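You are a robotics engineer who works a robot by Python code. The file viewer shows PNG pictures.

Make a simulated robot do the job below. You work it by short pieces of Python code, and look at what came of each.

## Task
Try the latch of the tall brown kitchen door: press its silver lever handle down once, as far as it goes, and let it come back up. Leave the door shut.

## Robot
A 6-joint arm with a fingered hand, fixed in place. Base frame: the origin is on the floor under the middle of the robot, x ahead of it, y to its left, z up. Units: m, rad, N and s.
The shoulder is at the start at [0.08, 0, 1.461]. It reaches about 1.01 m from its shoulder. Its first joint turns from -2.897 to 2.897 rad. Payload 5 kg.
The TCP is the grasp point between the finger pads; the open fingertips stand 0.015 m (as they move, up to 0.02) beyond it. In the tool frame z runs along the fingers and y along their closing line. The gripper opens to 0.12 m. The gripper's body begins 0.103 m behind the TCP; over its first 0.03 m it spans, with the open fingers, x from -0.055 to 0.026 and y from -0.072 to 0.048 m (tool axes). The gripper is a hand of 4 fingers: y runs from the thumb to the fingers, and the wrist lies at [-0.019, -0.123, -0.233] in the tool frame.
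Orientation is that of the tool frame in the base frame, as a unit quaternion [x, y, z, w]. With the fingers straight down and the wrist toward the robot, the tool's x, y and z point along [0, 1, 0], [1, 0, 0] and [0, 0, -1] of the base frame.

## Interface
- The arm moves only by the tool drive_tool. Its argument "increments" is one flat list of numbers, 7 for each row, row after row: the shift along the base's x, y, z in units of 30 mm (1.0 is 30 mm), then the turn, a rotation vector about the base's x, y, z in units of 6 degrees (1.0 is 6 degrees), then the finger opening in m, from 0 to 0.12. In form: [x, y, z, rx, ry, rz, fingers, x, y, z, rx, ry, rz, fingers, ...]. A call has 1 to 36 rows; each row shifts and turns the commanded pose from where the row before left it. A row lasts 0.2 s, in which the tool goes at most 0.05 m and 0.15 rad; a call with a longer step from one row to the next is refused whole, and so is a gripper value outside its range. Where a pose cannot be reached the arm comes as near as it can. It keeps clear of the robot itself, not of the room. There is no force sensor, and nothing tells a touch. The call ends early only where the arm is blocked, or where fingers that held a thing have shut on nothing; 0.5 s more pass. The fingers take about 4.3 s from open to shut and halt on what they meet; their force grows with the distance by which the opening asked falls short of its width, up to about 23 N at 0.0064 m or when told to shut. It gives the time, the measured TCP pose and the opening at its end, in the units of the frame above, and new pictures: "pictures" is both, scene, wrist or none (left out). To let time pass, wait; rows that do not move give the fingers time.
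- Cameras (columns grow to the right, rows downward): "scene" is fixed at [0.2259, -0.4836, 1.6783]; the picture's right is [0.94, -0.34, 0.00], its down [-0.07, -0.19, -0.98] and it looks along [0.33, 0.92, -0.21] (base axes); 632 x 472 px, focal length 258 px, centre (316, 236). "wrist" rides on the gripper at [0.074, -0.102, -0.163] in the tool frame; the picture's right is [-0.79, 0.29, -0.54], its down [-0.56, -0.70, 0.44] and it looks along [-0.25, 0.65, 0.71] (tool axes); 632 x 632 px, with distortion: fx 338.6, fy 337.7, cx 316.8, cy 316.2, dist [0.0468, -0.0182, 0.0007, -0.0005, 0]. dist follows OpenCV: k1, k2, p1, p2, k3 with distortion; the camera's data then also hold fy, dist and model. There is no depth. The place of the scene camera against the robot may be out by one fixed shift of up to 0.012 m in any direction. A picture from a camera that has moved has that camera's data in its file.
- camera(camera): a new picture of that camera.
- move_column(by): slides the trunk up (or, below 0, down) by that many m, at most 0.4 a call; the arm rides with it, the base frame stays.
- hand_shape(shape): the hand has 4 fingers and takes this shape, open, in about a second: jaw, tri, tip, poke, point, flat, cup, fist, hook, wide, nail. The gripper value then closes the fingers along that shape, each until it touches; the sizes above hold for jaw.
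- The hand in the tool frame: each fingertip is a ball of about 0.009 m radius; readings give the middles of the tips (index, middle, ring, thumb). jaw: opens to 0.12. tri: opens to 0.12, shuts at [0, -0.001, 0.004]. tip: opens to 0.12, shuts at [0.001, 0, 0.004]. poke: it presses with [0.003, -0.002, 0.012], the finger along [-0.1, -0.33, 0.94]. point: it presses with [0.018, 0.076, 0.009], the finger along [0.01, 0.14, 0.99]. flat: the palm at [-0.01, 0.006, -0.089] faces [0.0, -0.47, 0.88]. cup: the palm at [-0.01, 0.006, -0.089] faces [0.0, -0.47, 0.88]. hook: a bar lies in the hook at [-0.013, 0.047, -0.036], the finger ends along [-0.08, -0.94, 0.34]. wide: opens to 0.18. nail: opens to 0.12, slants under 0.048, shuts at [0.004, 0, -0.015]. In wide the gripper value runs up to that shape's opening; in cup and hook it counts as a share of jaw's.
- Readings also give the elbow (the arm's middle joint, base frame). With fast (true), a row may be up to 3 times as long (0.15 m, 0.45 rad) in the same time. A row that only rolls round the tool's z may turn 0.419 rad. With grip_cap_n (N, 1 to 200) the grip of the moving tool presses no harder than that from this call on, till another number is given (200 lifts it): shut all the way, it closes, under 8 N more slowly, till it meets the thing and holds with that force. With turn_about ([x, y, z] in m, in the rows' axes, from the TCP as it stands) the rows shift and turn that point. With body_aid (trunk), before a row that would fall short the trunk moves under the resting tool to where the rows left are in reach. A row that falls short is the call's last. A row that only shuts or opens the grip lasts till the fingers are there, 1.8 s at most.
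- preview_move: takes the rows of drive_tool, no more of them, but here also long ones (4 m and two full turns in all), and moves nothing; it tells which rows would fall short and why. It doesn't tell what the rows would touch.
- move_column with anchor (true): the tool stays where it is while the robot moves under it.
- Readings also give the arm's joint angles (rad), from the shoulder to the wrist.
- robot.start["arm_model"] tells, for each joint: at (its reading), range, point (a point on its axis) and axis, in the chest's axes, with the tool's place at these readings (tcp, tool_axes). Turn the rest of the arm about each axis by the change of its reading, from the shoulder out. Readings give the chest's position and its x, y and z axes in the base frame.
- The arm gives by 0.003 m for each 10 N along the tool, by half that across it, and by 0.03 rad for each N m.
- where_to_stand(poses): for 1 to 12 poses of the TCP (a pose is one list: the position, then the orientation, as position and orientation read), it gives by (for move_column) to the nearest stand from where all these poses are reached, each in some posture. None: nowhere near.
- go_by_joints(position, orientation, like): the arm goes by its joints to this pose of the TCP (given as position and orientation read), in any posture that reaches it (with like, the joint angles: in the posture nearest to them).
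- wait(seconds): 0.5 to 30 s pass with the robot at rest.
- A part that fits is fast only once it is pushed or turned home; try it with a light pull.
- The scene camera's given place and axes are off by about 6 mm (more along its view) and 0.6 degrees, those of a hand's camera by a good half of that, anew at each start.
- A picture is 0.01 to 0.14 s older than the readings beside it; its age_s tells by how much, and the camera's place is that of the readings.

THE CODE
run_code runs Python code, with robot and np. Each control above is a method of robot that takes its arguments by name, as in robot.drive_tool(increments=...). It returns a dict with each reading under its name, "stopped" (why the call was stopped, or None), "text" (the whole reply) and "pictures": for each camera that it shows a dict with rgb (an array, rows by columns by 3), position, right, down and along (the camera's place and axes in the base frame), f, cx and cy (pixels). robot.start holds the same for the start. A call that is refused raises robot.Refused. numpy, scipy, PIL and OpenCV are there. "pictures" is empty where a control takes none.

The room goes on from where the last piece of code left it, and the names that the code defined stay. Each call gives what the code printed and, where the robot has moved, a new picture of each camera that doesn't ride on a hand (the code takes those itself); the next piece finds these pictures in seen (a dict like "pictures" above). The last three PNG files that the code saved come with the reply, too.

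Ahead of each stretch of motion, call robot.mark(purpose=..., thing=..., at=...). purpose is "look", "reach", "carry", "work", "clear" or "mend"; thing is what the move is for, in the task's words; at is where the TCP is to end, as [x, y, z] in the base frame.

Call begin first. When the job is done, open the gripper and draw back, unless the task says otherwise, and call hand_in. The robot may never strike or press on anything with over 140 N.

Request:
begin()

```text
The code runs in /workdir/runs/start0.
t: 0.0
position: [0.484, 0.0994, 1.0248]
orientation: [0.707, 0.707, 0.0, 0.0]
opening: 0.1195
shape: jaw
fingertips: [[0.0085, 0.0681, 0.004], [-0.0145, 0.0686, 0.0047], [-0.0358, 0.0684, -0.0002], [0.0005, -0.0691, 0.0016]]
joint angles: [-0.274, -0.047, 0.0, 2.375, -0.164, -1.7, 0.199]
elbow: [0.1011, 0.0047, 1.056]
trunk travel left (down, up): [-0.741, 0.099]
chest position: [-0.0002, -0.0007, 1.4625]
chest axes: [[1.0, 0.0, -0.0001], [0.0, 1.0, 0.0], [0.0001, 0.0, 1.0]]
at 0 s; pictures: scene
```

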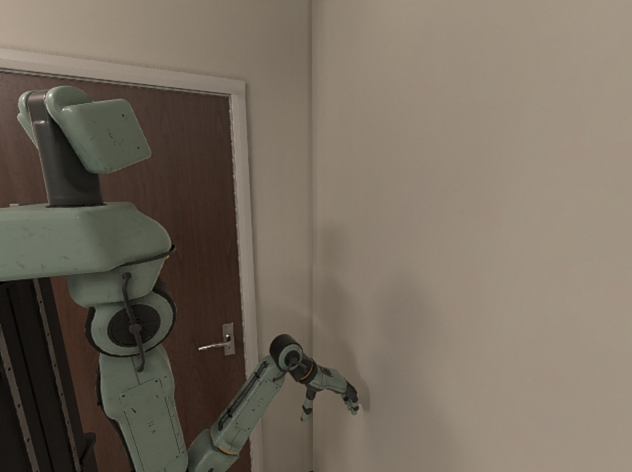

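```python
from PIL import Image
import json
s=robot.start
for k,v in s.items():
    if k!='pictures': print(k, v)
for k,p in s['pictures'].items():
    print(k,{a:b for a,b in p.items() if a!='rgb'})
r=robot.camera(camera='wrist')
w=r['pictures']['wrist']
print({a:b for a,b in w.items() if a!='rgb'})
Image.fromarray(w['rgb']).save('w0.png')
sc=s['pictures']['scene']
Image.fromarray(sc['rgb']).crop((170,295,270,385)).resize((1000,900),Image.BICUBIC).save('s0c.png')
Image.fromarray(sc['rgb']).resize((1264,944),Image.BICUBIC).save('s0.png')
```

```text
stopped None
text t: 0.0
position: [0.484, 0.0994, 1.0248]
orientation: [0.707, 0.707, 0.0, 0.0]
opening: 0.1195
shape: jaw
fingertips: [[0.0085, 0.0681, 0.004], [-0.0145, 0.0686, 0.0047], [-0.0358, 0.0684, -0.0002], [0.0005, -0.0691, 0.0016]]
joint angles: [-0.274, -0.047, 0.0, 2.375, -0.164, -1.7, 0.199]
elbow: [0.1011, 0.0047, 1.056]
trunk travel left (down, up): [-0.741, 0.099]
chest position: [-0.0002, -0.0007, 1.4625]
chest axes: [[1.0, 0.0, -0.0001], [0.0, 1.0, 0.0], [0.0001, 0.0, 1.0]]
t 0.0
position [0.484, 0.0994, 1.0248]
orientation [0.707, 0.707, 0.0, 0.0]
opening 0.1195
shape jaw
fingertips [[0.0085, 0.0681, 0.004], [-0.0145, 0.0686, 0.0047], [-0.0358, 0.0684, -0.0002], [0.0005, -0.0691, 0.0016]]
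joint angles [-0.274, -0.047, 0.0, 2.375, -0.164, -1.7, 0.199]
elbow [0.1011, 0.0047, 1.056]
trunk travel left (down, up) [-0.741, 0.099]
chest position [-0.0002, -0.0007, 1.4625]
chest axes [[1.0, 0.0, -0.0001], [0.0, 1.0, 0.0], [0.0001, 0.0, 1.0]]
arm_model {'at': [-0.27419, -0.04747, 0.0, 2.37627, -0.16476, -1.69943, 0.19967], 'range': [[-2.86234, 2.86234], [-1.15192, 2.16421], [0.0, 0.0], [0.03491, 2.56563], [-2.86234, 2.86234], [-2.00713, 2.00713], [-3.00197, 3.00197]], 'point': [[0.0799, 0.0, 0.1051], [0.0799, 0.0, 0.0001], [0.0744, -0.0016, -0.1219], [0.0986, 0.0052, -0.4084], [0.2002, 0.0338, -0.3618], [0.3618, 0.0792, -0.2029], [0.4039, 0.0793, -0.2588]], 'axis': [[0.0001, 0.0, -1.0], [0.2707, -0.9627, 0.0], [0.0, 0.0, 0.0], [0.2707, -0.9627, 0.0], [0.6991, 0.1966, 0.6875], [0.1585, -0.9802, 0.1191], [0.6018, 0.0002, -0.7986]], 'slides': [False, False, False, False, False, False, False], 'tcp': [0.4847, 0.0987, -0.4359], 'tool_axes': [[-0.0001, 1.0, 0.0002], [1.0, 0.0001, 0.0], [0.0, 0.0002, -1.0]]}
scene {'position': array([ 0.2259, -0.4836,  1.6783]), 'right': array([ 0.9398, -0.3418,  0.    ]), 'down': array([-0.0709, -0.1949, -0.9783]), 'along': array([ 0.3344,  0.9193, -0.2074]), 'f': 257.6, 'cx': 316.0, 'cy': 236.0, 'age_s': 0.033}
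wrist {'position': array([0.3856, 0.1726, 1.1871]), 'right': array([ 0.2885, -0.7894,  0.542 ]), 'down': array([-0.7004, -0.5599, -0.4427]), 'along': array([ 0.6529, -0.2518, -0.7144]), 'f': 338.6, 'cx': 316.8, 'cy': 316.2, 'fy': 337.7, 'dist': array([ 0.0468, -0.0182,  0.0007, -0.0005,  0.    ]), 'model': 'radial', 'age_s': 0.038}
{'position': array([0.3856, 0.1726, 1.1871]), 'right': array([ 0.2885, -0.7894,  0.542 ]), 'down': array([-0.7004, -0.5599, -0.4427]), 'along': array([ 0.6529, -0.2518, -0.7144]), 'f': 338.6, 'cx': 316.8, 'cy': 316.2, 'fy': 337.7, 'dist': array([ 0.0468, -0.0182,  0.0007, -0.0005,  0.    ]), 'model': 'radial', 'age_s': 0.038}
at 0 s; pictures: w0.png, s0c.png, s0.png
```

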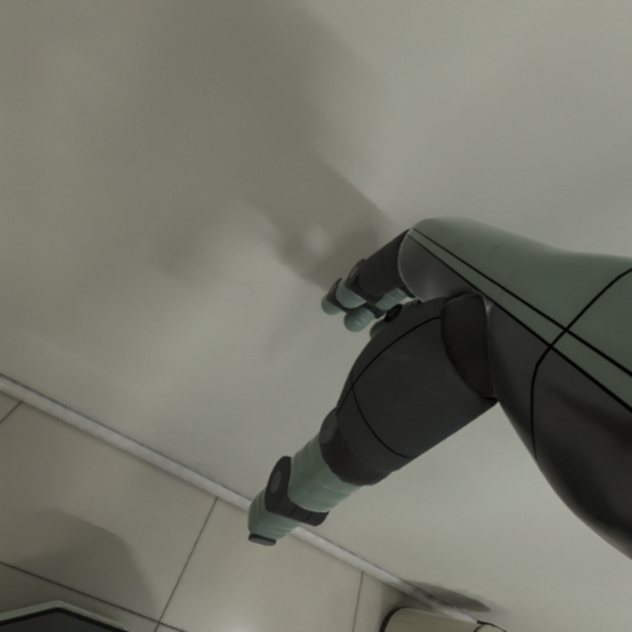

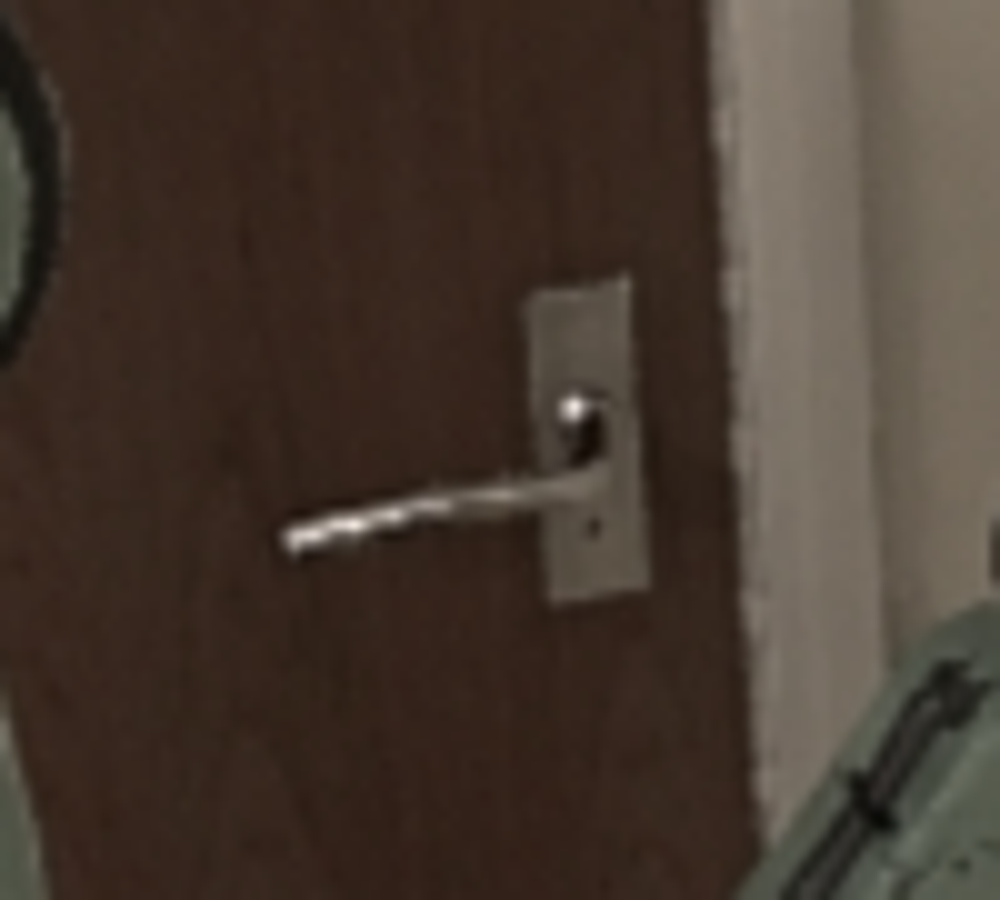

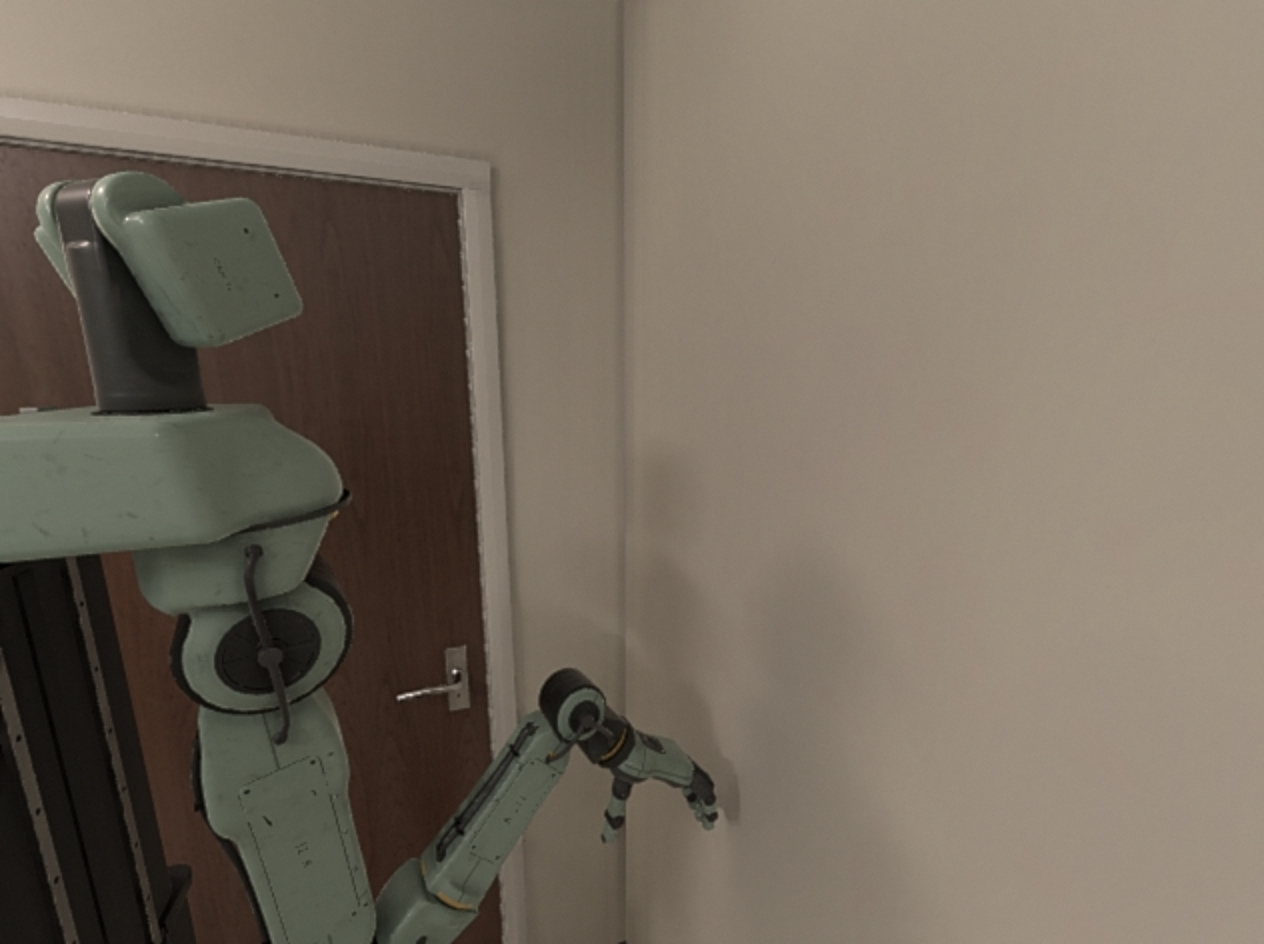

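```python
import cv2
from scipy.spatial.transform import Rotation as R
def ray(c,u,v):
    if 'dist' in c:
        K=np.array([[c['f'],0,c['cx']],[0,c['fy'],c['cy']],[0,0,1]])
        x,y=cv2.undistortPoints(np.array([[[u,v]]],float),K,np.array(c['dist']))[0,0]
    else:
        x,y=(u-c['cx'])/c['f'],(v-c['cy'])/c['f']
    d=x*np.array(c['right'])+y*np.array(c['down'])+np.array(c['along'])
    return np.array(c['position']),d/np.linalg.norm(d)
def hit(c,u,v,ax,val):
    p,d=ray(c,u,v); return p+d*(val-p[ax])/d[ax]
def proj(c,P):
    q=np.array(P)-np.array(c['position'])
    q=np.array([q@c['right'],q@c['down'],q@c['along']])
    if 'dist' in c:
        K=np.array([[c['f'],0,c['cx']],[0,c['fy'],c['cy']],[0,0,1]])
        return cv2.projectPoints(q.reshape(1,3),np.zeros(3),np.zeros(3),K,np.array(c['dist']))[0].ravel()
    return np.array([c['cx']+c['f']*q[0]/q[2],c['cy']+c['f']*q[1]/q[2]])
for uv in [(0,390),(217,497),(362,571)]:
    print('floor',hit(w,*uv,2,0))
print('corner',hit(sc,312,470,2,0.0),hit(sc,312,470,2,0.08))
for uv in [(0,48),(245,81),(0,71),(229,96)]:
    print('top',hit(sc,*uv,2,2.05),hit(sc,*uv,2,2.1))
for z in (0.95,1.0,1.05,1.1):
    print(z,hit(sc,229,343,2,z),hit(sc,199,349,2,z))
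Image.fromarray(sc['rgb']).crop((230,380,390,472)).resize((1280,736),Image.BICUBIC).save('s0c.png')
```

```text
floor [0.60641675 0.48964997 0.        ]
floor [ 0.60066016 -0.16892053  0.        ]
floor [ 0.59798926 -0.76770685  0.        ]
corner [0.61697037 0.66106387 0.        ] [0.59832911 0.60650085 0.08      ]
top [-0.3366772   0.60295672  2.05      ] [-0.41235345  0.74911716  2.1       ]
top [0.34097546 0.61885217 2.05      ] [0.35645507 0.76715082 2.1       ]
top [-0.45950547  0.81391696  2.05      ] [-0.55170421  0.98845516  2.1       ]
top [0.28955069 0.82384249 2.05      ] [0.2981128  0.99971584 2.1       ]
0.95 [0.21112499 0.64817744 0.95      ] [0.08453928 0.64801283 0.95      ]
1.0 [0.21213934 0.57047749 1.        ] [0.09424412 0.57032418 1.        ]
1.05 [0.21315369 0.49277755 1.05      ] [0.10394896 0.49263553 1.05      ]
1.1 [0.21416804 0.4150776  1.1       ] [0.11365381 0.41494689 1.1       ]
at 0 s; pictures: s0c.png
```

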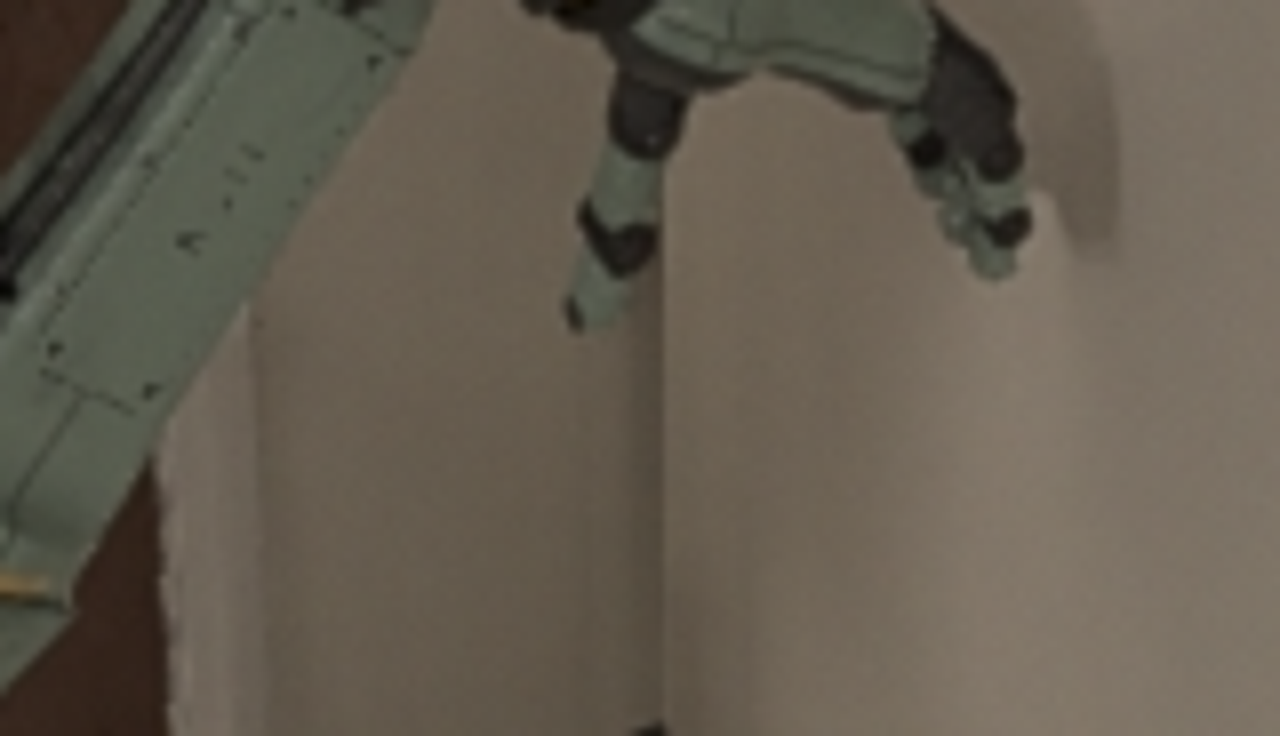

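```python
from scipy.optimize import least_squares
am=s['arm_model']; q0=np.array(am['at']); PT=np.array(am['point']); AX=np.array(am['axis']); RG=np.array(am['range'])
T0=np.array(am['tool_axes']).T; tcp0=np.array(am['tcp'])
act=[0,1,3,4,5,6]
def fk(q,ch=1.4615):
    Rm=np.eye(3); t=np.zeros(3); pts=[]
    for i in range(7):
        pts.append(Rm@PT[i]+t+[0,0,ch])
        if i==2: continue
        Ri=R.from_rotvec(AX[i]/np.linalg.norm(AX[i])*(q[i]-q0[i])).as_matrix()
        t=t+Rm@(PT[i]-Ri@PT[i]); Rm=Rm@Ri
    return Rm@tcp0+t+[0,0,ch], R.from_matrix(Rm@T0), np.array(pts)
def ik(p,Rt,qi,ch=1.4615):
    def f(x):
        q=np.zeros(7); q[act]=x
        a,b,_=fk(q,ch); return np.r_[a-p,0.3*(b*Rt.inv()).as_rotvec()]
    so=least_squares(f,np.array(qi)[act],bounds=(RG[act,0],RG[act,1]))
    q=np.zeros(7); q[act]=so.x; return q,np.linalg.norm(so.fun)
def Rtool(tilt): # tilt: deg of tool z below horizontal, hand pointing +y
    a=np.radians(tilt)
    z=np.array([0,np.cos(a),-np.sin(a)]); y=np.array([0,np.sin(a),np.cos(a)]); return R.from_matrix(np.c_[np.cross(y,z),y,z])
np.set_printoptions(precision=4,suppress=True,linewidth=150)
piv=np.array([0.212,0.59,0.985]); ct=np.array([-0.014,0.10,-0.02])
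for ch in (1.4615,1.36,1.30,1.25):
    print(ch); q=np.array([-1.3,0,0,1.8,0,-0.6,0])
    for th in (0,15,30,45,55):
        Rr=R.from_rotvec([0,-np.radians(th),0]); Rt=Rr*Rtool(56)
        p=piv+Rr.apply([-0.082,0,0])-Rt.apply(ct)
        q,e=ik(p,Rt,q,ch); print(th,p,q,round(e,4),fk(q,ch)[2][3])
Image.fromarray(sc['rgb']).crop((170,60,270,140)).resize((1000,800),Image.BICUBIC).save('s0c.png')
```

```text
1.4615
0 [0.116  0.5183 0.9125] [-1.3794 -0.2176  0.      1.847   0.4431 -0.4331 -0.4696] 0.0 [ 0.0705 -0.0492  1.0557]
15 [0.138  0.5183 0.8901] [-1.4162 -0.2176  0.      1.7836  0.1991 -0.3215 -0.4859] 0.0 [ 0.0723 -0.0495  1.0557]
30 [0.1651 0.5183 0.8742] [-1.4328 -0.2105  0.      1.7075 -0.1466 -0.2143 -0.3957] 0.0 [ 0.0735 -0.0468  1.0554]
45 [0.1954 0.5183 0.8659] [-1.428  -0.1969  0.      1.6234 -0.8112 -0.1289  0.0159] 0.0 [ 0.0741 -0.0413  1.0548]
55 [0.2163 0.5183 0.8648] [-1.4131 -0.1846  0.      1.5654 -1.5789 -0.1151  0.615 ] 0.0 [ 0.0742 -0.0362  1.0543]
1.36
0 [0.116  0.5183 0.9125] [-1.3794 -0.1933  0.      2.1251  0.2773 -0.7175 -0.2741] 0.0 [ 0.0723 -0.0395  0.9531]
15 [0.138  0.5183 0.8901] [-1.4162 -0.2098  0.      2.0749  0.1082 -0.6175 -0.3851] 0.0 [ 0.0728 -0.0464  0.9538]
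30 [0.1651 0.5183 0.8742] [-1.4328 -0.2202  0.      2.0139 -0.0637 -0.5096 -0.4833] 0.0 [ 0.073  -0.0507  0.9543]
45 [0.1954 0.5183 0.8659] [-1.4279 -0.2242  0.      1.9465 -0.2442 -0.3954 -0.5652] 0.0 [ 0.0725 -0.0522  0.9546]
55 [0.2163 0.5183 0.8648] [-1.4129 -0.2231  0.      1.9002 -0.3771 -0.3163 -0.604 ] 0.0 [ 0.0718 -0.0517  0.9545]
1.3
0 [0.116  0.5183 0.9125] [-1.3794 -0.1393  0.      2.2627  0.2313 -0.903  -0.2077] 0.0 [ 0.0765 -0.0179  0.8915]
15 [0.138  0.5183 0.8901] [-1.4161 -0.1672  0.      2.2197  0.0869 -0.8041 -0.3572] 0.0 [ 0.0754 -0.0292  0.8922]
30 [0.1651 0.5183 0.8742] [-1.4328 -0.1895  0.      2.1665 -0.0486 -0.6927 -0.5015] 0.0 [ 0.0747 -0.0383  0.893 ]
45 [0.1954 0.5183 0.8659] [-1.4279 -0.2049  0.      2.1071 -0.173  -0.5715 -0.6452] 0.0 [ 0.0736 -0.0445  0.8936]
55 [0.2163 0.5183 0.8648] [-1.4128 -0.2109  0.      2.066  -0.2476 -0.486  -0.744 ] 0.0 [ 0.0725 -0.0468  0.8939]
1.25
0 [0.116  0.5183 0.9125] [-1.3794 -0.0683  0.      2.3615  0.2068 -1.0689 -0.1635] 0.0 [0.0821 0.0107 0.8413]
15 [0.138  0.5183 0.8901] [-1.4161 -0.1066  0.      2.3252  0.0759 -0.9696 -0.3398] 0.0 [ 0.0792 -0.0048  0.8412]
30 [0.1651 0.5183 0.8742] [-1.4328 -0.1401  0.      2.2787 -0.0411 -0.8542 -0.5119] 0.0 [ 0.0774 -0.0183  0.8416]
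45 [0.1954 0.5183 0.8659] [-1.4279 -0.1663  0.      2.2259 -0.1405 -0.727  -0.6859] 0.0 [ 0.0758 -0.0289  0.8422]
55 [0.2163 0.5183 0.8648] [-1.4128 -0.1789  0.      2.189  -0.1936 -0.6372 -0.8077] 0.0 [ 0.0746 -0.0339  0.8426]
at 0 s; pictures: s0c.png
```

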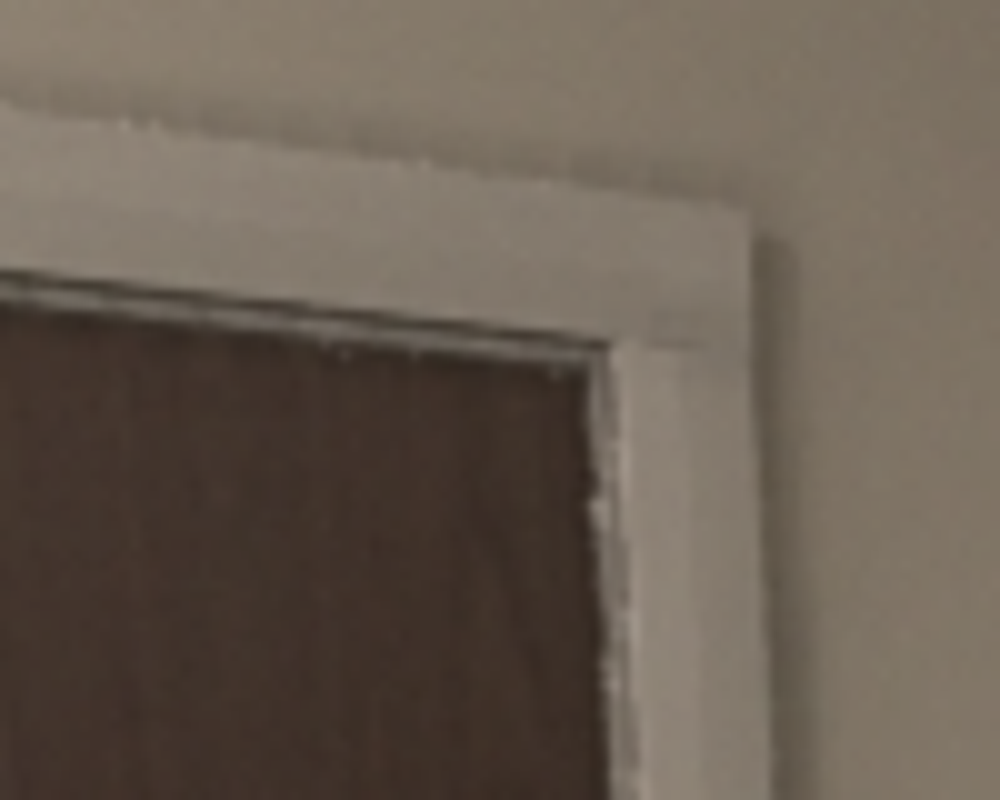

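```python
def rows_from(poses,p,Rc,g):
    out=[]
    for (pp,RR) in poses:
        out+=list((pp-p)/0.03)+list(np.degrees((RR*Rc.inv()).as_rotvec())/6)+[g]
        p,Rc=pp,RR
    return [float(x) for x in out]
pA=np.array([0.125,0.39,1.075]); RA=Rtool(56)
qA,e=ik(pA,RA,[-1.3,-0.3,0,2.3,0.2,-0.8,0]); print(qA,e,fk(qA)[2])
N=20; poses=[]
ps=np.array(s['position']); Rs=R.from_quat(s['orientation'])
off=ps-fk(q0)[0]; print(off)
for k in range(1,N+1):
    u=k/N; u=0.5*u+0.5*(3*u*u-2*u**3)
    a,b,pts=fk(q0+(qA-q0)*u); a=a+off*(1-u); poses.append((a,b))
    print(k,a,a+b.apply([-0.04,0.088,0]),pts[3])
rw=rows_from(poses,ps,Rs,0.12)
M=np.array(rw).reshape(-1,7); print(np.linalg.norm(M[:,:3],axis=1).max()*0.03,np.radians(np.linalg.norm(M[:,3:6],axis=1).max()*6))
print(robot.preview_move(increments=rw)['text'])
```

```text
[-1.1831 -0.4718  0.      2.5086  0.4817 -0.8818 -0.4529] 5.269589327828611e-11 [[ 0.0799  0.      1.5666]
 [ 0.0799 -0.      1.4616]
 [ 0.059  -0.0514  1.3528]
 [ 0.0231 -0.1394  1.0813]
 [ 0.0663 -0.0334  1.0956]
 [ 0.1444  0.1578  1.1994]
 [ 0.1444  0.224   1.1766]]
[-0.0007  0.0007 -0.0008]
1 [0.4801 0.1135 1.0238] [0.5702 0.0785 1.0247] [0.0937 0.0042 1.0529]
2 [0.4745 0.1307 1.0228] [0.5668 0.102  1.0248] [0.0878 0.0027 1.0527]
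3 [0.4669 0.1506 1.0218] [0.5612 0.1292 1.0253] [0.081  0.0004 1.0526]
4 [0.4571 0.1725 1.0211] [0.5527 0.1595 1.0263] [ 0.0735 -0.0028  1.0527]
5 [0.4447 0.1959 1.0208] [0.541  0.1919 1.028 ] [ 0.0657 -0.0071  1.0529]
6 [0.4297 0.2201 1.0209] [0.5258 0.2255 1.0304] [ 0.0578 -0.0124  1.0534]
7 [0.4121 0.2444 1.0217] [0.5068 0.2593 1.0338] [ 0.05   -0.0189  1.0542]
8 [0.3918 0.268  1.0231] [0.4842 0.2923 1.038 ] [ 0.0426 -0.0265  1.0552]
9 [0.3693 0.2904 1.0252] [0.4584 0.3235 1.0433] [ 0.0358 -0.0351  1.0565]
10 [0.345  0.311  1.0282] [0.4298 0.3523 1.0495] [ 0.0299 -0.0447  1.0582]
11 [0.3193 0.3294 1.0318] [0.3992 0.3779 1.0564] [ 0.025  -0.055   1.0601]
12 [0.2928 0.3452 1.036 ] [0.3674 0.4    1.0641] [ 0.0212 -0.0658  1.0623]
13 [0.2663 0.3584 1.0408] [0.3353 0.4183 1.0723] [ 0.0185 -0.0768  1.0646]
14 [0.2403 0.3689 1.046 ] [0.3038 0.4328 1.0808] [ 0.017  -0.0879  1.0672]
15 [0.2154 0.3768 1.0514] [0.2738 0.4439 1.0893] [ 0.0165 -0.0986  1.0698]
16 [0.1922 0.3825 1.0569] [0.2458 0.4519 1.0977] [ 0.0169 -0.1088  1.0724]
17 [0.1713 0.3863 1.0621] [0.2205 0.4573 1.1056] [ 0.018  -0.1181  1.075 ]
18 [0.1529 0.3885 1.067 ] [0.1984 0.4605 1.1128] [ 0.0195 -0.1265  1.0774]
19 [0.1374 0.3896 1.0714] [0.1798 0.4623 1.1191] [ 0.0213 -0.1336  1.0795]
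20 [0.125 0.39  1.075] [0.165  0.463  1.1242] [ 0.0231 -0.1394  1.0813]
0.03203541451543196 0.10865728425182446
every row is in reach
fingertips at the last pose, as now bent (base frame): [[0.117, 0.448, 1.11], [0.139, 0.45, 1.11], [0.161, 0.447, 1.114], [0.125, 0.333, 1.035]]
at 0 s; pictures: scene
```

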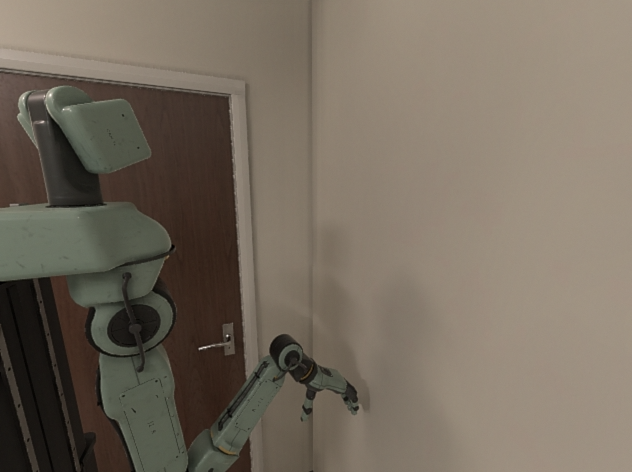

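```python
robot.mark(purpose='reach',thing='silver lever handle of the kitchen door',at=[float(x) for x in pA])
r1=robot.drive_tool(increments=rw,pictures='both'); print(r1['text'])
w1=r1['pictures']['wrist']; Image.fromarray(w1['rgb']).resize((1264,1264),Image.BICUBIC).save('w1.png')
```

```text
t: 4.5
position: [0.1249, 0.3895, 1.0756]
orientation: [0.001, 0.957, 0.292, 0.004]
opening: 0.1196
shape: jaw
fingertips: [[0.0085, 0.0681, 0.004], [-0.0145, 0.0686, 0.0047], [-0.0358, 0.0684, -0.0002], [-0.0001, -0.0694, 0.0023]]
joint angles: [-1.19, -0.471, 0.0, 2.513, 0.463, -0.885, -0.44]
elbow: [0.0238, -0.14, 1.0807]
joints allow a turn about the tool's z of: [0.175, -1.396]
trunk travel left (down, up): [-0.741, 0.099]
chest position: [-0.0005, -0.0011, 1.4625]
chest axes: [[1.0, 0.0, 0.0001], [0.0, 1.0, 0.0003], [-0.0001, -0.0003, 1.0]]
at 4 s; pictures: scene, w1.png
```

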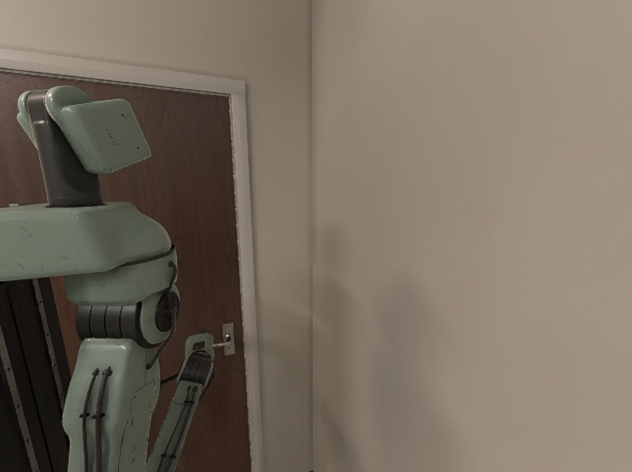

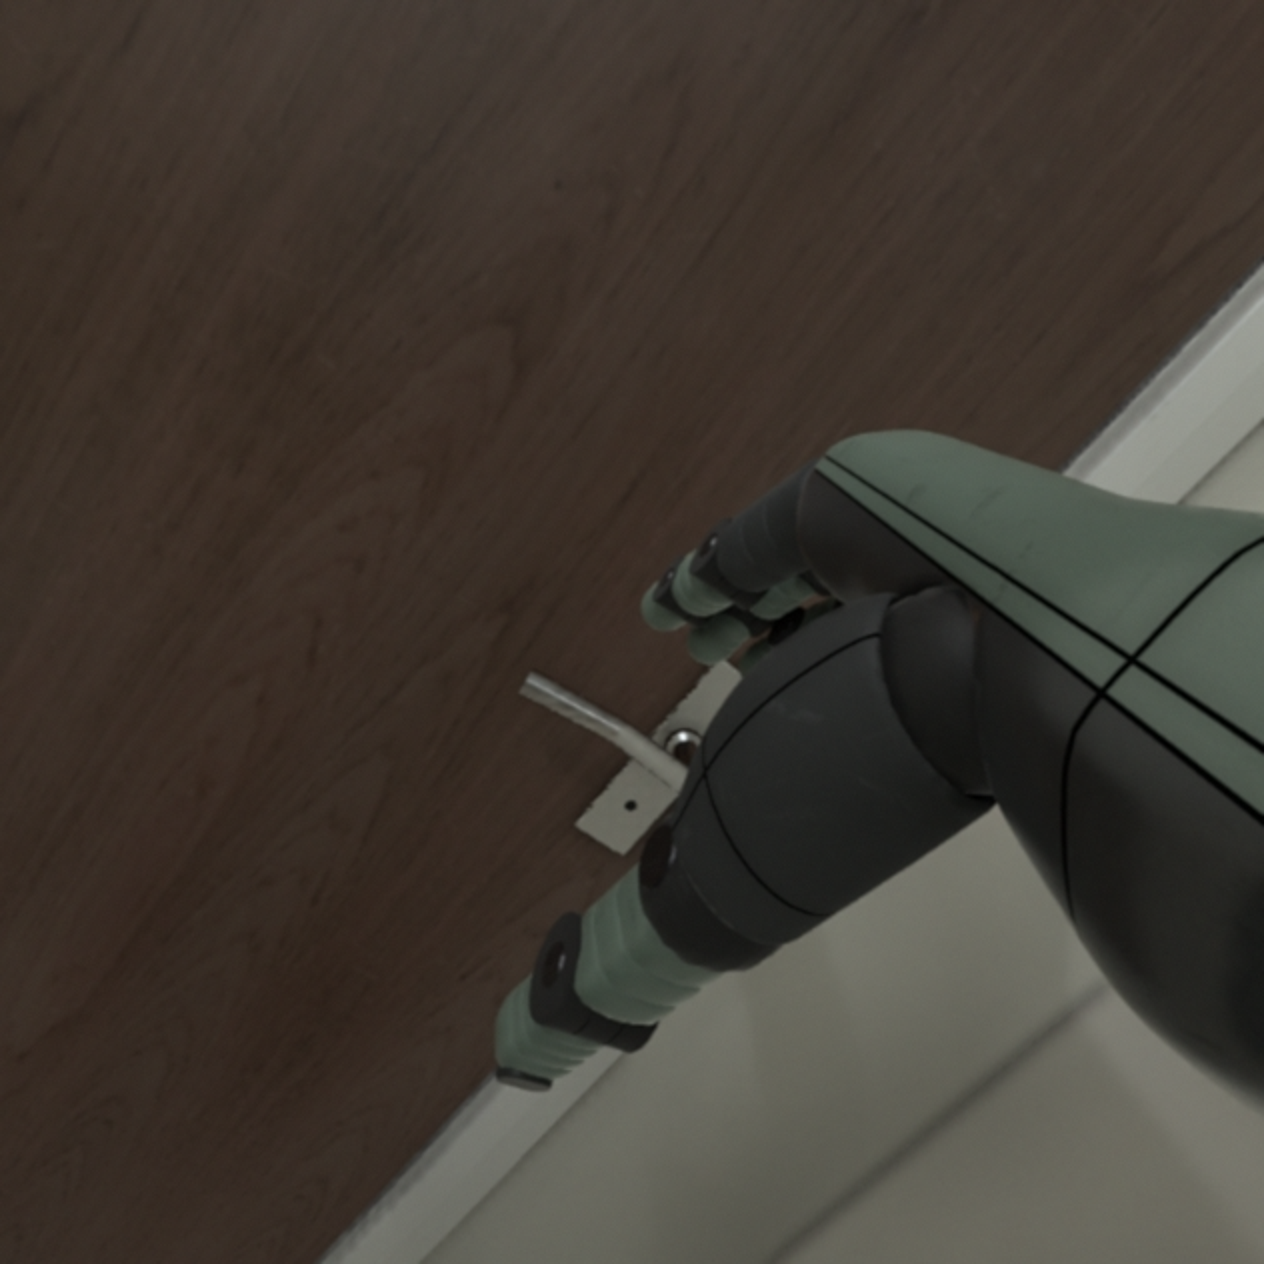

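```python
def tri(obs):
    A=np.zeros((3,3)); b=np.zeros(3); rs=[ray(c,*uv) for c,uv in obs]
    for p,d in rs:
        M=np.eye(3)-np.outer(d,d); A+=M; b+=M@p
    X=np.linalg.solve(A,b)
    return X,[round(float(np.linalg.norm(np.cross(X-p,d))),4) for p,d in rs]
F={'tip':((198.5,349.2),(263,342)),'hole':((229.3,347.7),(315.2,402.7)),'bl':((225,355.7),(287.5,412.5)),'br':((235,353.8),(311.5,427.5)),'tl':((222.4,324.3),(361,329.5))}
for k,(a,b) in F.items(): print(k,tri([(sc,a),(w1,b)]))
Image.fromarray(w1['rgb']).crop((245,315,385,440)).resize((1120,1000),Image.BICUBIC).save('w1c.png')
```

```text
tip (array([0.1037, 0.5011, 1.0386]), [0.0055, 0.0055])
hole (array([0.2124, 0.5597, 0.9827]), [0.0015, 0.0015])
bl (array([0.1925, 0.5549, 0.9541]), [0.0001, 0.0001])
br (array([0.233 , 0.5627, 0.9483]), [0.0005, 0.0005])
tl (array([0.1954, 0.5677, 1.0887]), [0.0058, 0.0058])
at 4 s; pictures: w1c.png
```

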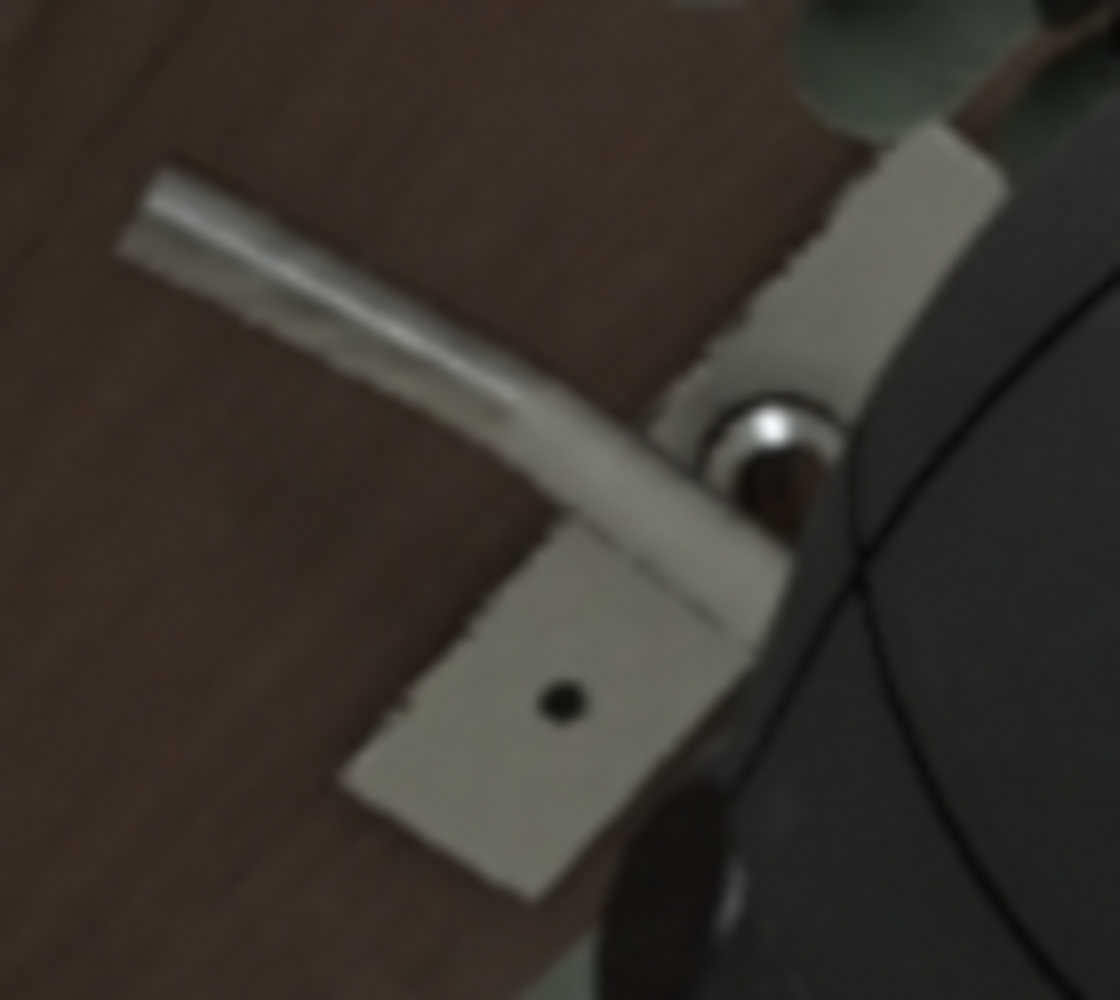

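```python
r2=robot.hand_shape(shape='flat'); print(r2['text'])
c=robot.camera(camera='wrist'); print(c['text']); w2=c['pictures']['wrist']; Image.fromarray(w2['rgb']).resize((1264,1264),Image.BICUBIC).save('w2.png')
def tips(r): return np.array(r['position'])+R.from_quat(r['orientation']).apply(np.array(r['fingertips']))
print(tips(r2))
```

```text
t: 5.3
position: [0.1252, 0.3899, 1.0754]
orientation: [0.001, 0.957, 0.291, 0.002]
opening: 0.0
shape: flat
fingertips: [[0.0144, 0.1147, -0.0285], [-0.0136, 0.1248, -0.0203], [-0.0411, 0.1094, -0.021], [0.0579, 0.062, -0.055]]
joint angles: [-1.189, -0.469, 0.0, 2.513, 0.468, -0.885, -0.442]
elbow: [0.0238, -0.14, 1.0807]
trunk travel left (down, up): [-0.741, 0.099]
chest position: [-0.0003, -0.0006, 1.4625]
chest axes: [[1.0, 0.0, 0.0], [0.0, 1.0, 0.0], [0.0, 0.0, 1.0]]
taken
[[0.1108 0.4694 1.1629]
 [0.1388 0.4822 1.1618]
 [0.1663 0.469  1.1539]
 [0.0671 0.411  1.1554]]
at 5 s; pictures: scene, w2.png
```

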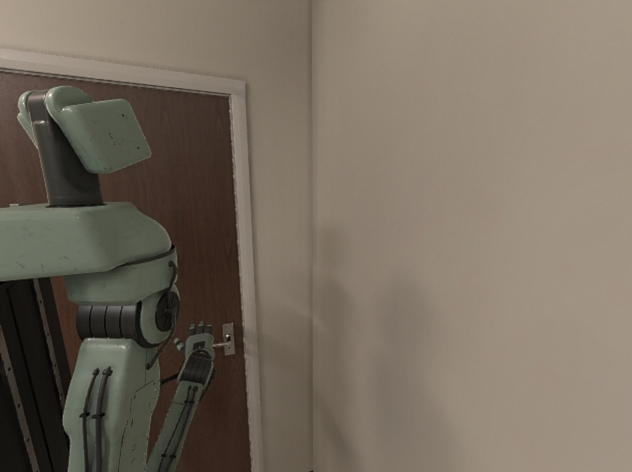

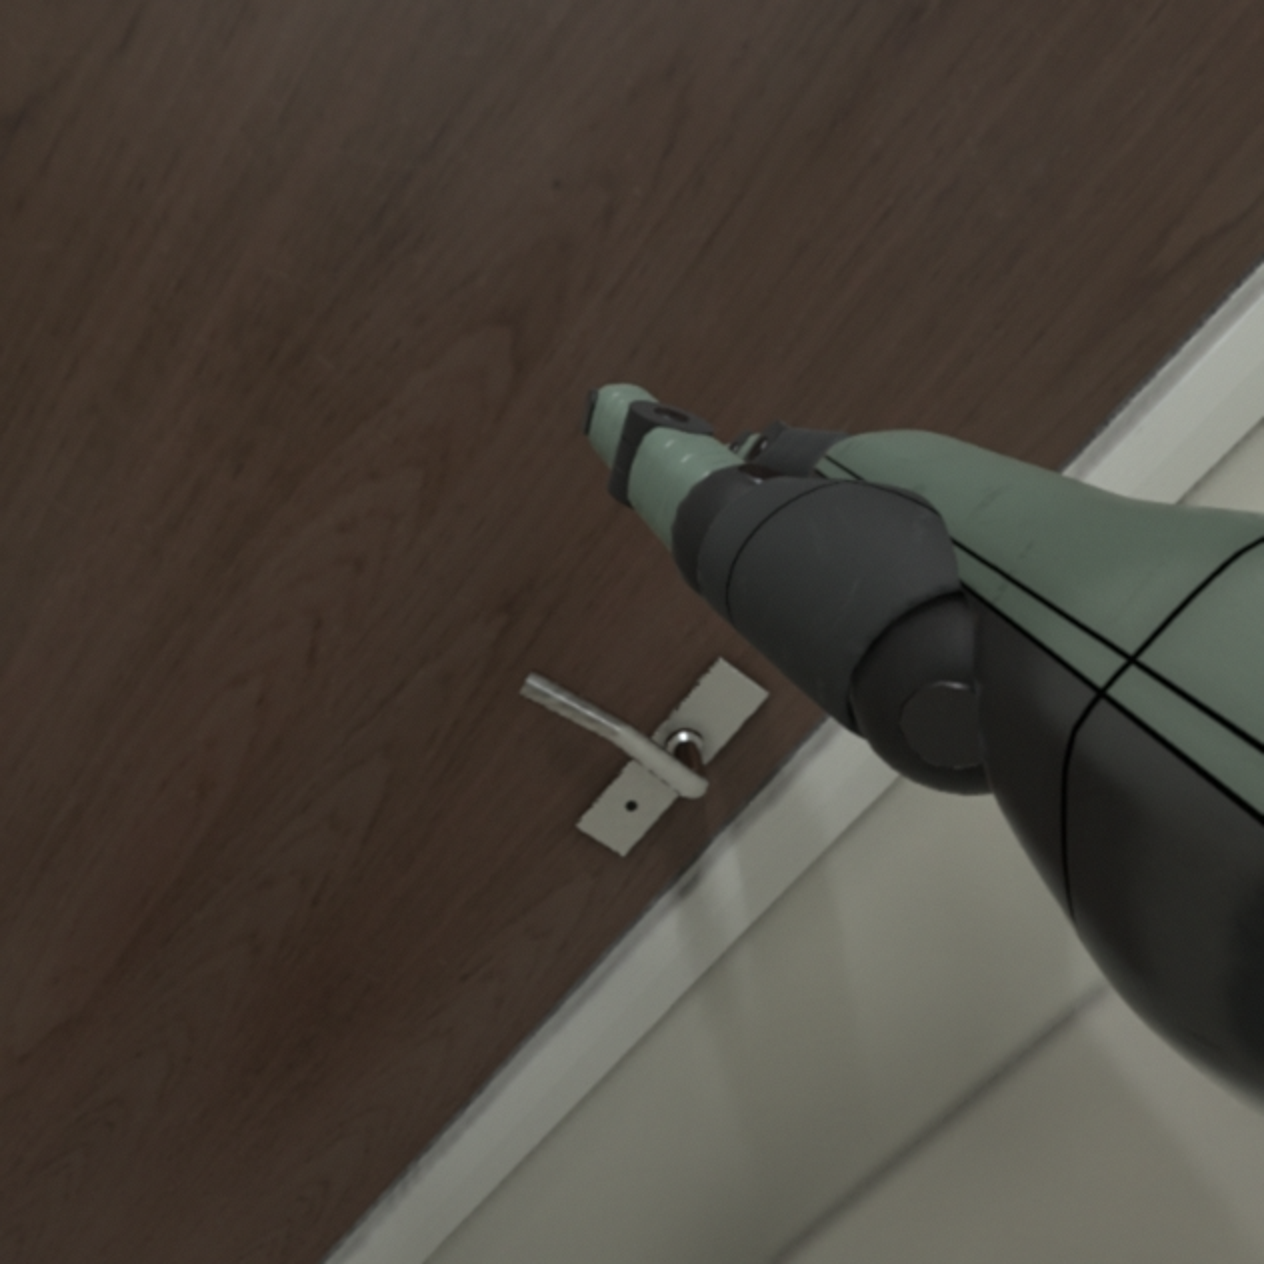

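```python
piv=np.array([0.213,0.505,1.035]); ct=np.array([-0.014,0.088,-0.022])
for tilt in (56,62):
  for ch in (1.40,1.38):
    print(tilt,ch); q=np.array([-1.3,0,0,1.8,0,-0.6,0])
    for th in (0,30,45,55):
        Rr=R.from_rotvec([0,-np.radians(th),0]); Rt=Rr*Rtool(tilt)
        p=piv+Rr.apply([-0.075,0,0])-Rt.apply(ct)
        q,e=ik(p,Rt,q,ch); print(th,p,q,round(e,4),fk(q,ch)[2][3])
Image.fromarray(w2['rgb']).crop((250,315,390,440)).resize((1120,1000),Image.BICUBIC).save('w2c.png')
```

```text
56 1.4
0 [0.124  0.4443 0.9676] [-1.2803 -0.3662  0.      2.3043  0.4068 -0.7545 -0.4011] 0.0 [ 0.0486 -0.1051  1.0061]
30 [0.1696 0.4443 0.9321] [-1.3651 -0.4004  0.      2.2003  0.0689 -0.5161 -0.618 ] 0.0 [ 0.0549 -0.1204  1.0101]
45 [0.1978 0.4443 0.9244] [-1.3684 -0.4057  0.      2.1349 -0.0925 -0.3922 -0.7194] 0.0 [ 0.0548 -0.1226  1.0107]
55 [0.2172 0.4443 0.9234] [-1.3553 -0.4051  0.      2.0894 -0.1936 -0.307  -0.79  ] 0.0 [ 0.0533 -0.122   1.0107]
56 1.38
0 [0.124  0.4443 0.9676] [-1.2802 -0.35    0.      2.3543  0.3813 -0.8157 -0.3651] 0.0 [ 0.0504 -0.0989  0.9844]
30 [0.1696 0.4443 0.9321] [-1.3651 -0.3924  0.      2.2543  0.0622 -0.5779 -0.6102] 0.0 [ 0.0555 -0.1174  0.9891]
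45 [0.1978 0.4443 0.9244] [-1.3684 -0.4018  0.      2.191  -0.0809 -0.4521 -0.7321] 0.0 [ 0.0551 -0.1211  0.9903]
55 [0.2172 0.4443 0.9234] [-1.3552 -0.4035  0.      2.1469 -0.1635 -0.3651 -0.8219] 0.0 [ 0.0534 -0.1214  0.9905]
62 1.4
0 [0.124  0.4376 0.9743] [-1.2897 -0.3199  0.      2.3653  0.3143 -0.9503 -0.3082] 0.0 [ 0.0547 -0.0877  1.0015]
30 [0.1663 0.4376 0.9379] [-1.439  -0.3759  0.      2.2622 -0.1411 -0.6966 -0.4229] 0.0 [ 0.0651 -0.1125  1.0072]
45 [0.193  0.4376 0.9291] [-1.4705 -0.3901  0.      2.1877 -0.3911 -0.5723 -0.4345] 0.0 [ 0.0681 -0.1184  1.0088]
55 [0.2117 0.4376 0.9273] [-1.4727 -0.3945  0.      2.1335 -0.5737 -0.4904 -0.421 ] 0.0 [ 0.0682 -0.1202  1.0094]
62 1.38
0 [0.124  0.4376 0.9743] [-1.2897 -0.2969  0.      2.412   0.3003 -1.0167 -0.2828] 0.0 [ 0.0572 -0.0789  0.9795]
30 [0.1663 0.4376 0.9379] [-1.439  -0.3629  0.      2.3136 -0.1313 -0.7605 -0.436 ] 0.0 [ 0.0657 -0.1074  0.9857]
45 [0.193  0.4376 0.9291] [-1.4705 -0.3824  0.      2.2418 -0.3581 -0.6298 -0.4745] 0.0 [ 0.0684 -0.1154  0.9879]
55 [0.2117 0.4376 0.9273] [-1.4727 -0.3901  0.      2.1893 -0.5185 -0.5419 -0.4844] 0.0 [ 0.0683 -0.1184  0.9888]
at 5 s; pictures: w2c.png
```

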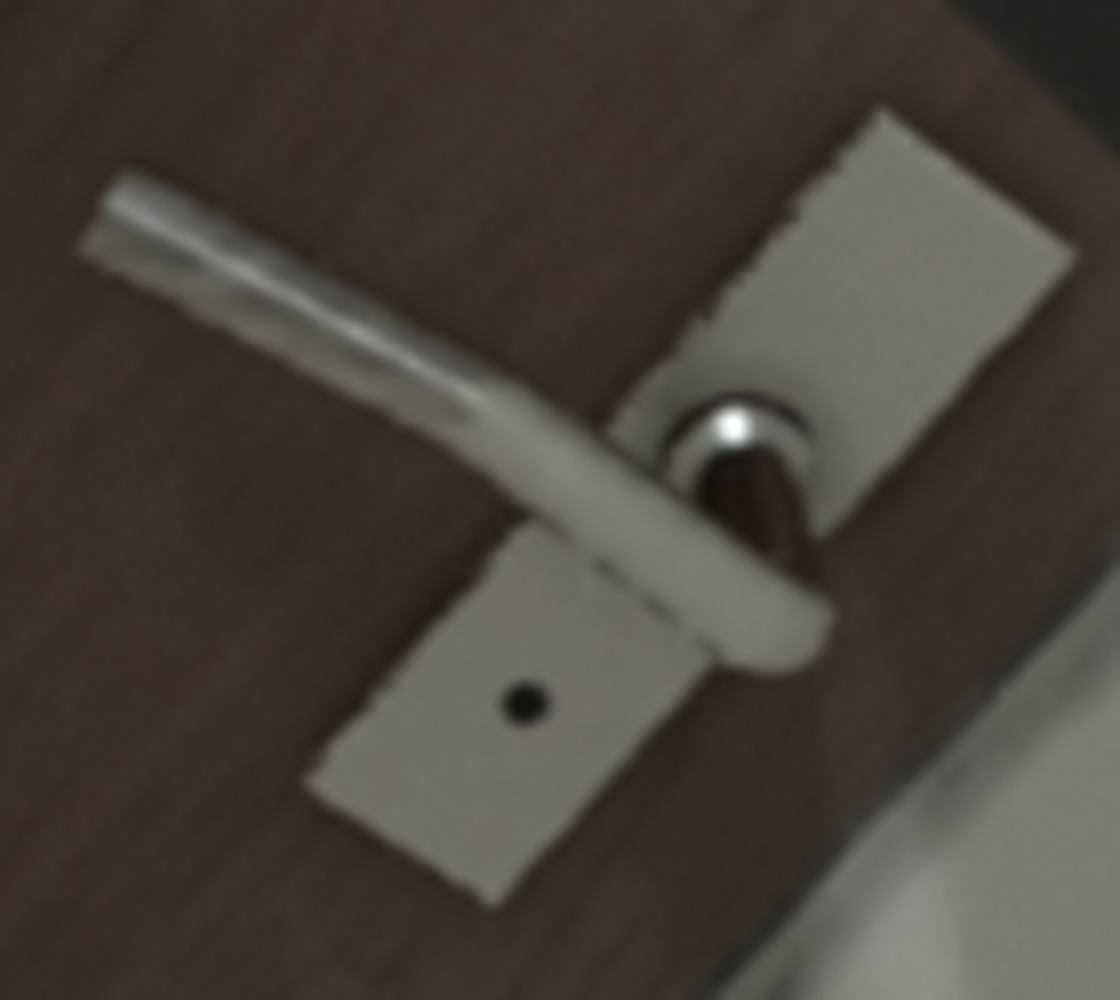

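```python
robot.mark(purpose='reach',thing='silver lever handle of the kitchen door',at=[0.125,0.39,1.01])
r3=robot.move_column(by=-0.065); print(r3['text'])
w3=robot.camera(camera='wrist')['pictures']['wrist']; Image.fromarray(w3['rgb']).resize((1264,1264),Image.BICUBIC).save('w3.png')
Image.fromarray(w3['rgb']).crop((280,275,420,400)).resize((1120,1000),Image.BICUBIC).save('w3c.png')
print(tips(r3))
```

```text
t: 6.7
position: [0.1248, 0.3908, 1.0115]
orientation: [0.001, 0.957, 0.291, 0.003]
opening: 0.1152
shape: flat
fingertips: [[0.0144, 0.1147, -0.0285], [-0.0144, 0.1268, -0.023], [-0.0414, 0.1162, -0.0275], [0.0496, 0.0669, -0.056]]
joint angles: [-1.185, -0.469, 0.0, 2.513, 0.469, -0.887, -0.445]
elbow: [0.0243, -0.1394, 1.0146]
trunk travel left (down, up): [-0.676, 0.164]
chest position: [-0.0005, -0.0004, 1.3965]
chest axes: [[1.0, 0.0, 0.0001], [0.0, 1.0, 0.0], [-0.0001, 0.0, 1.0]]
[[0.1102 0.4703 1.099 ]
 [0.1391 0.4833 1.1013]
 [0.166  0.4719 1.0992]
 [0.0749 0.4154 1.095 ]]
at 7 s; pictures: scene, w3.png, w3c.png
```

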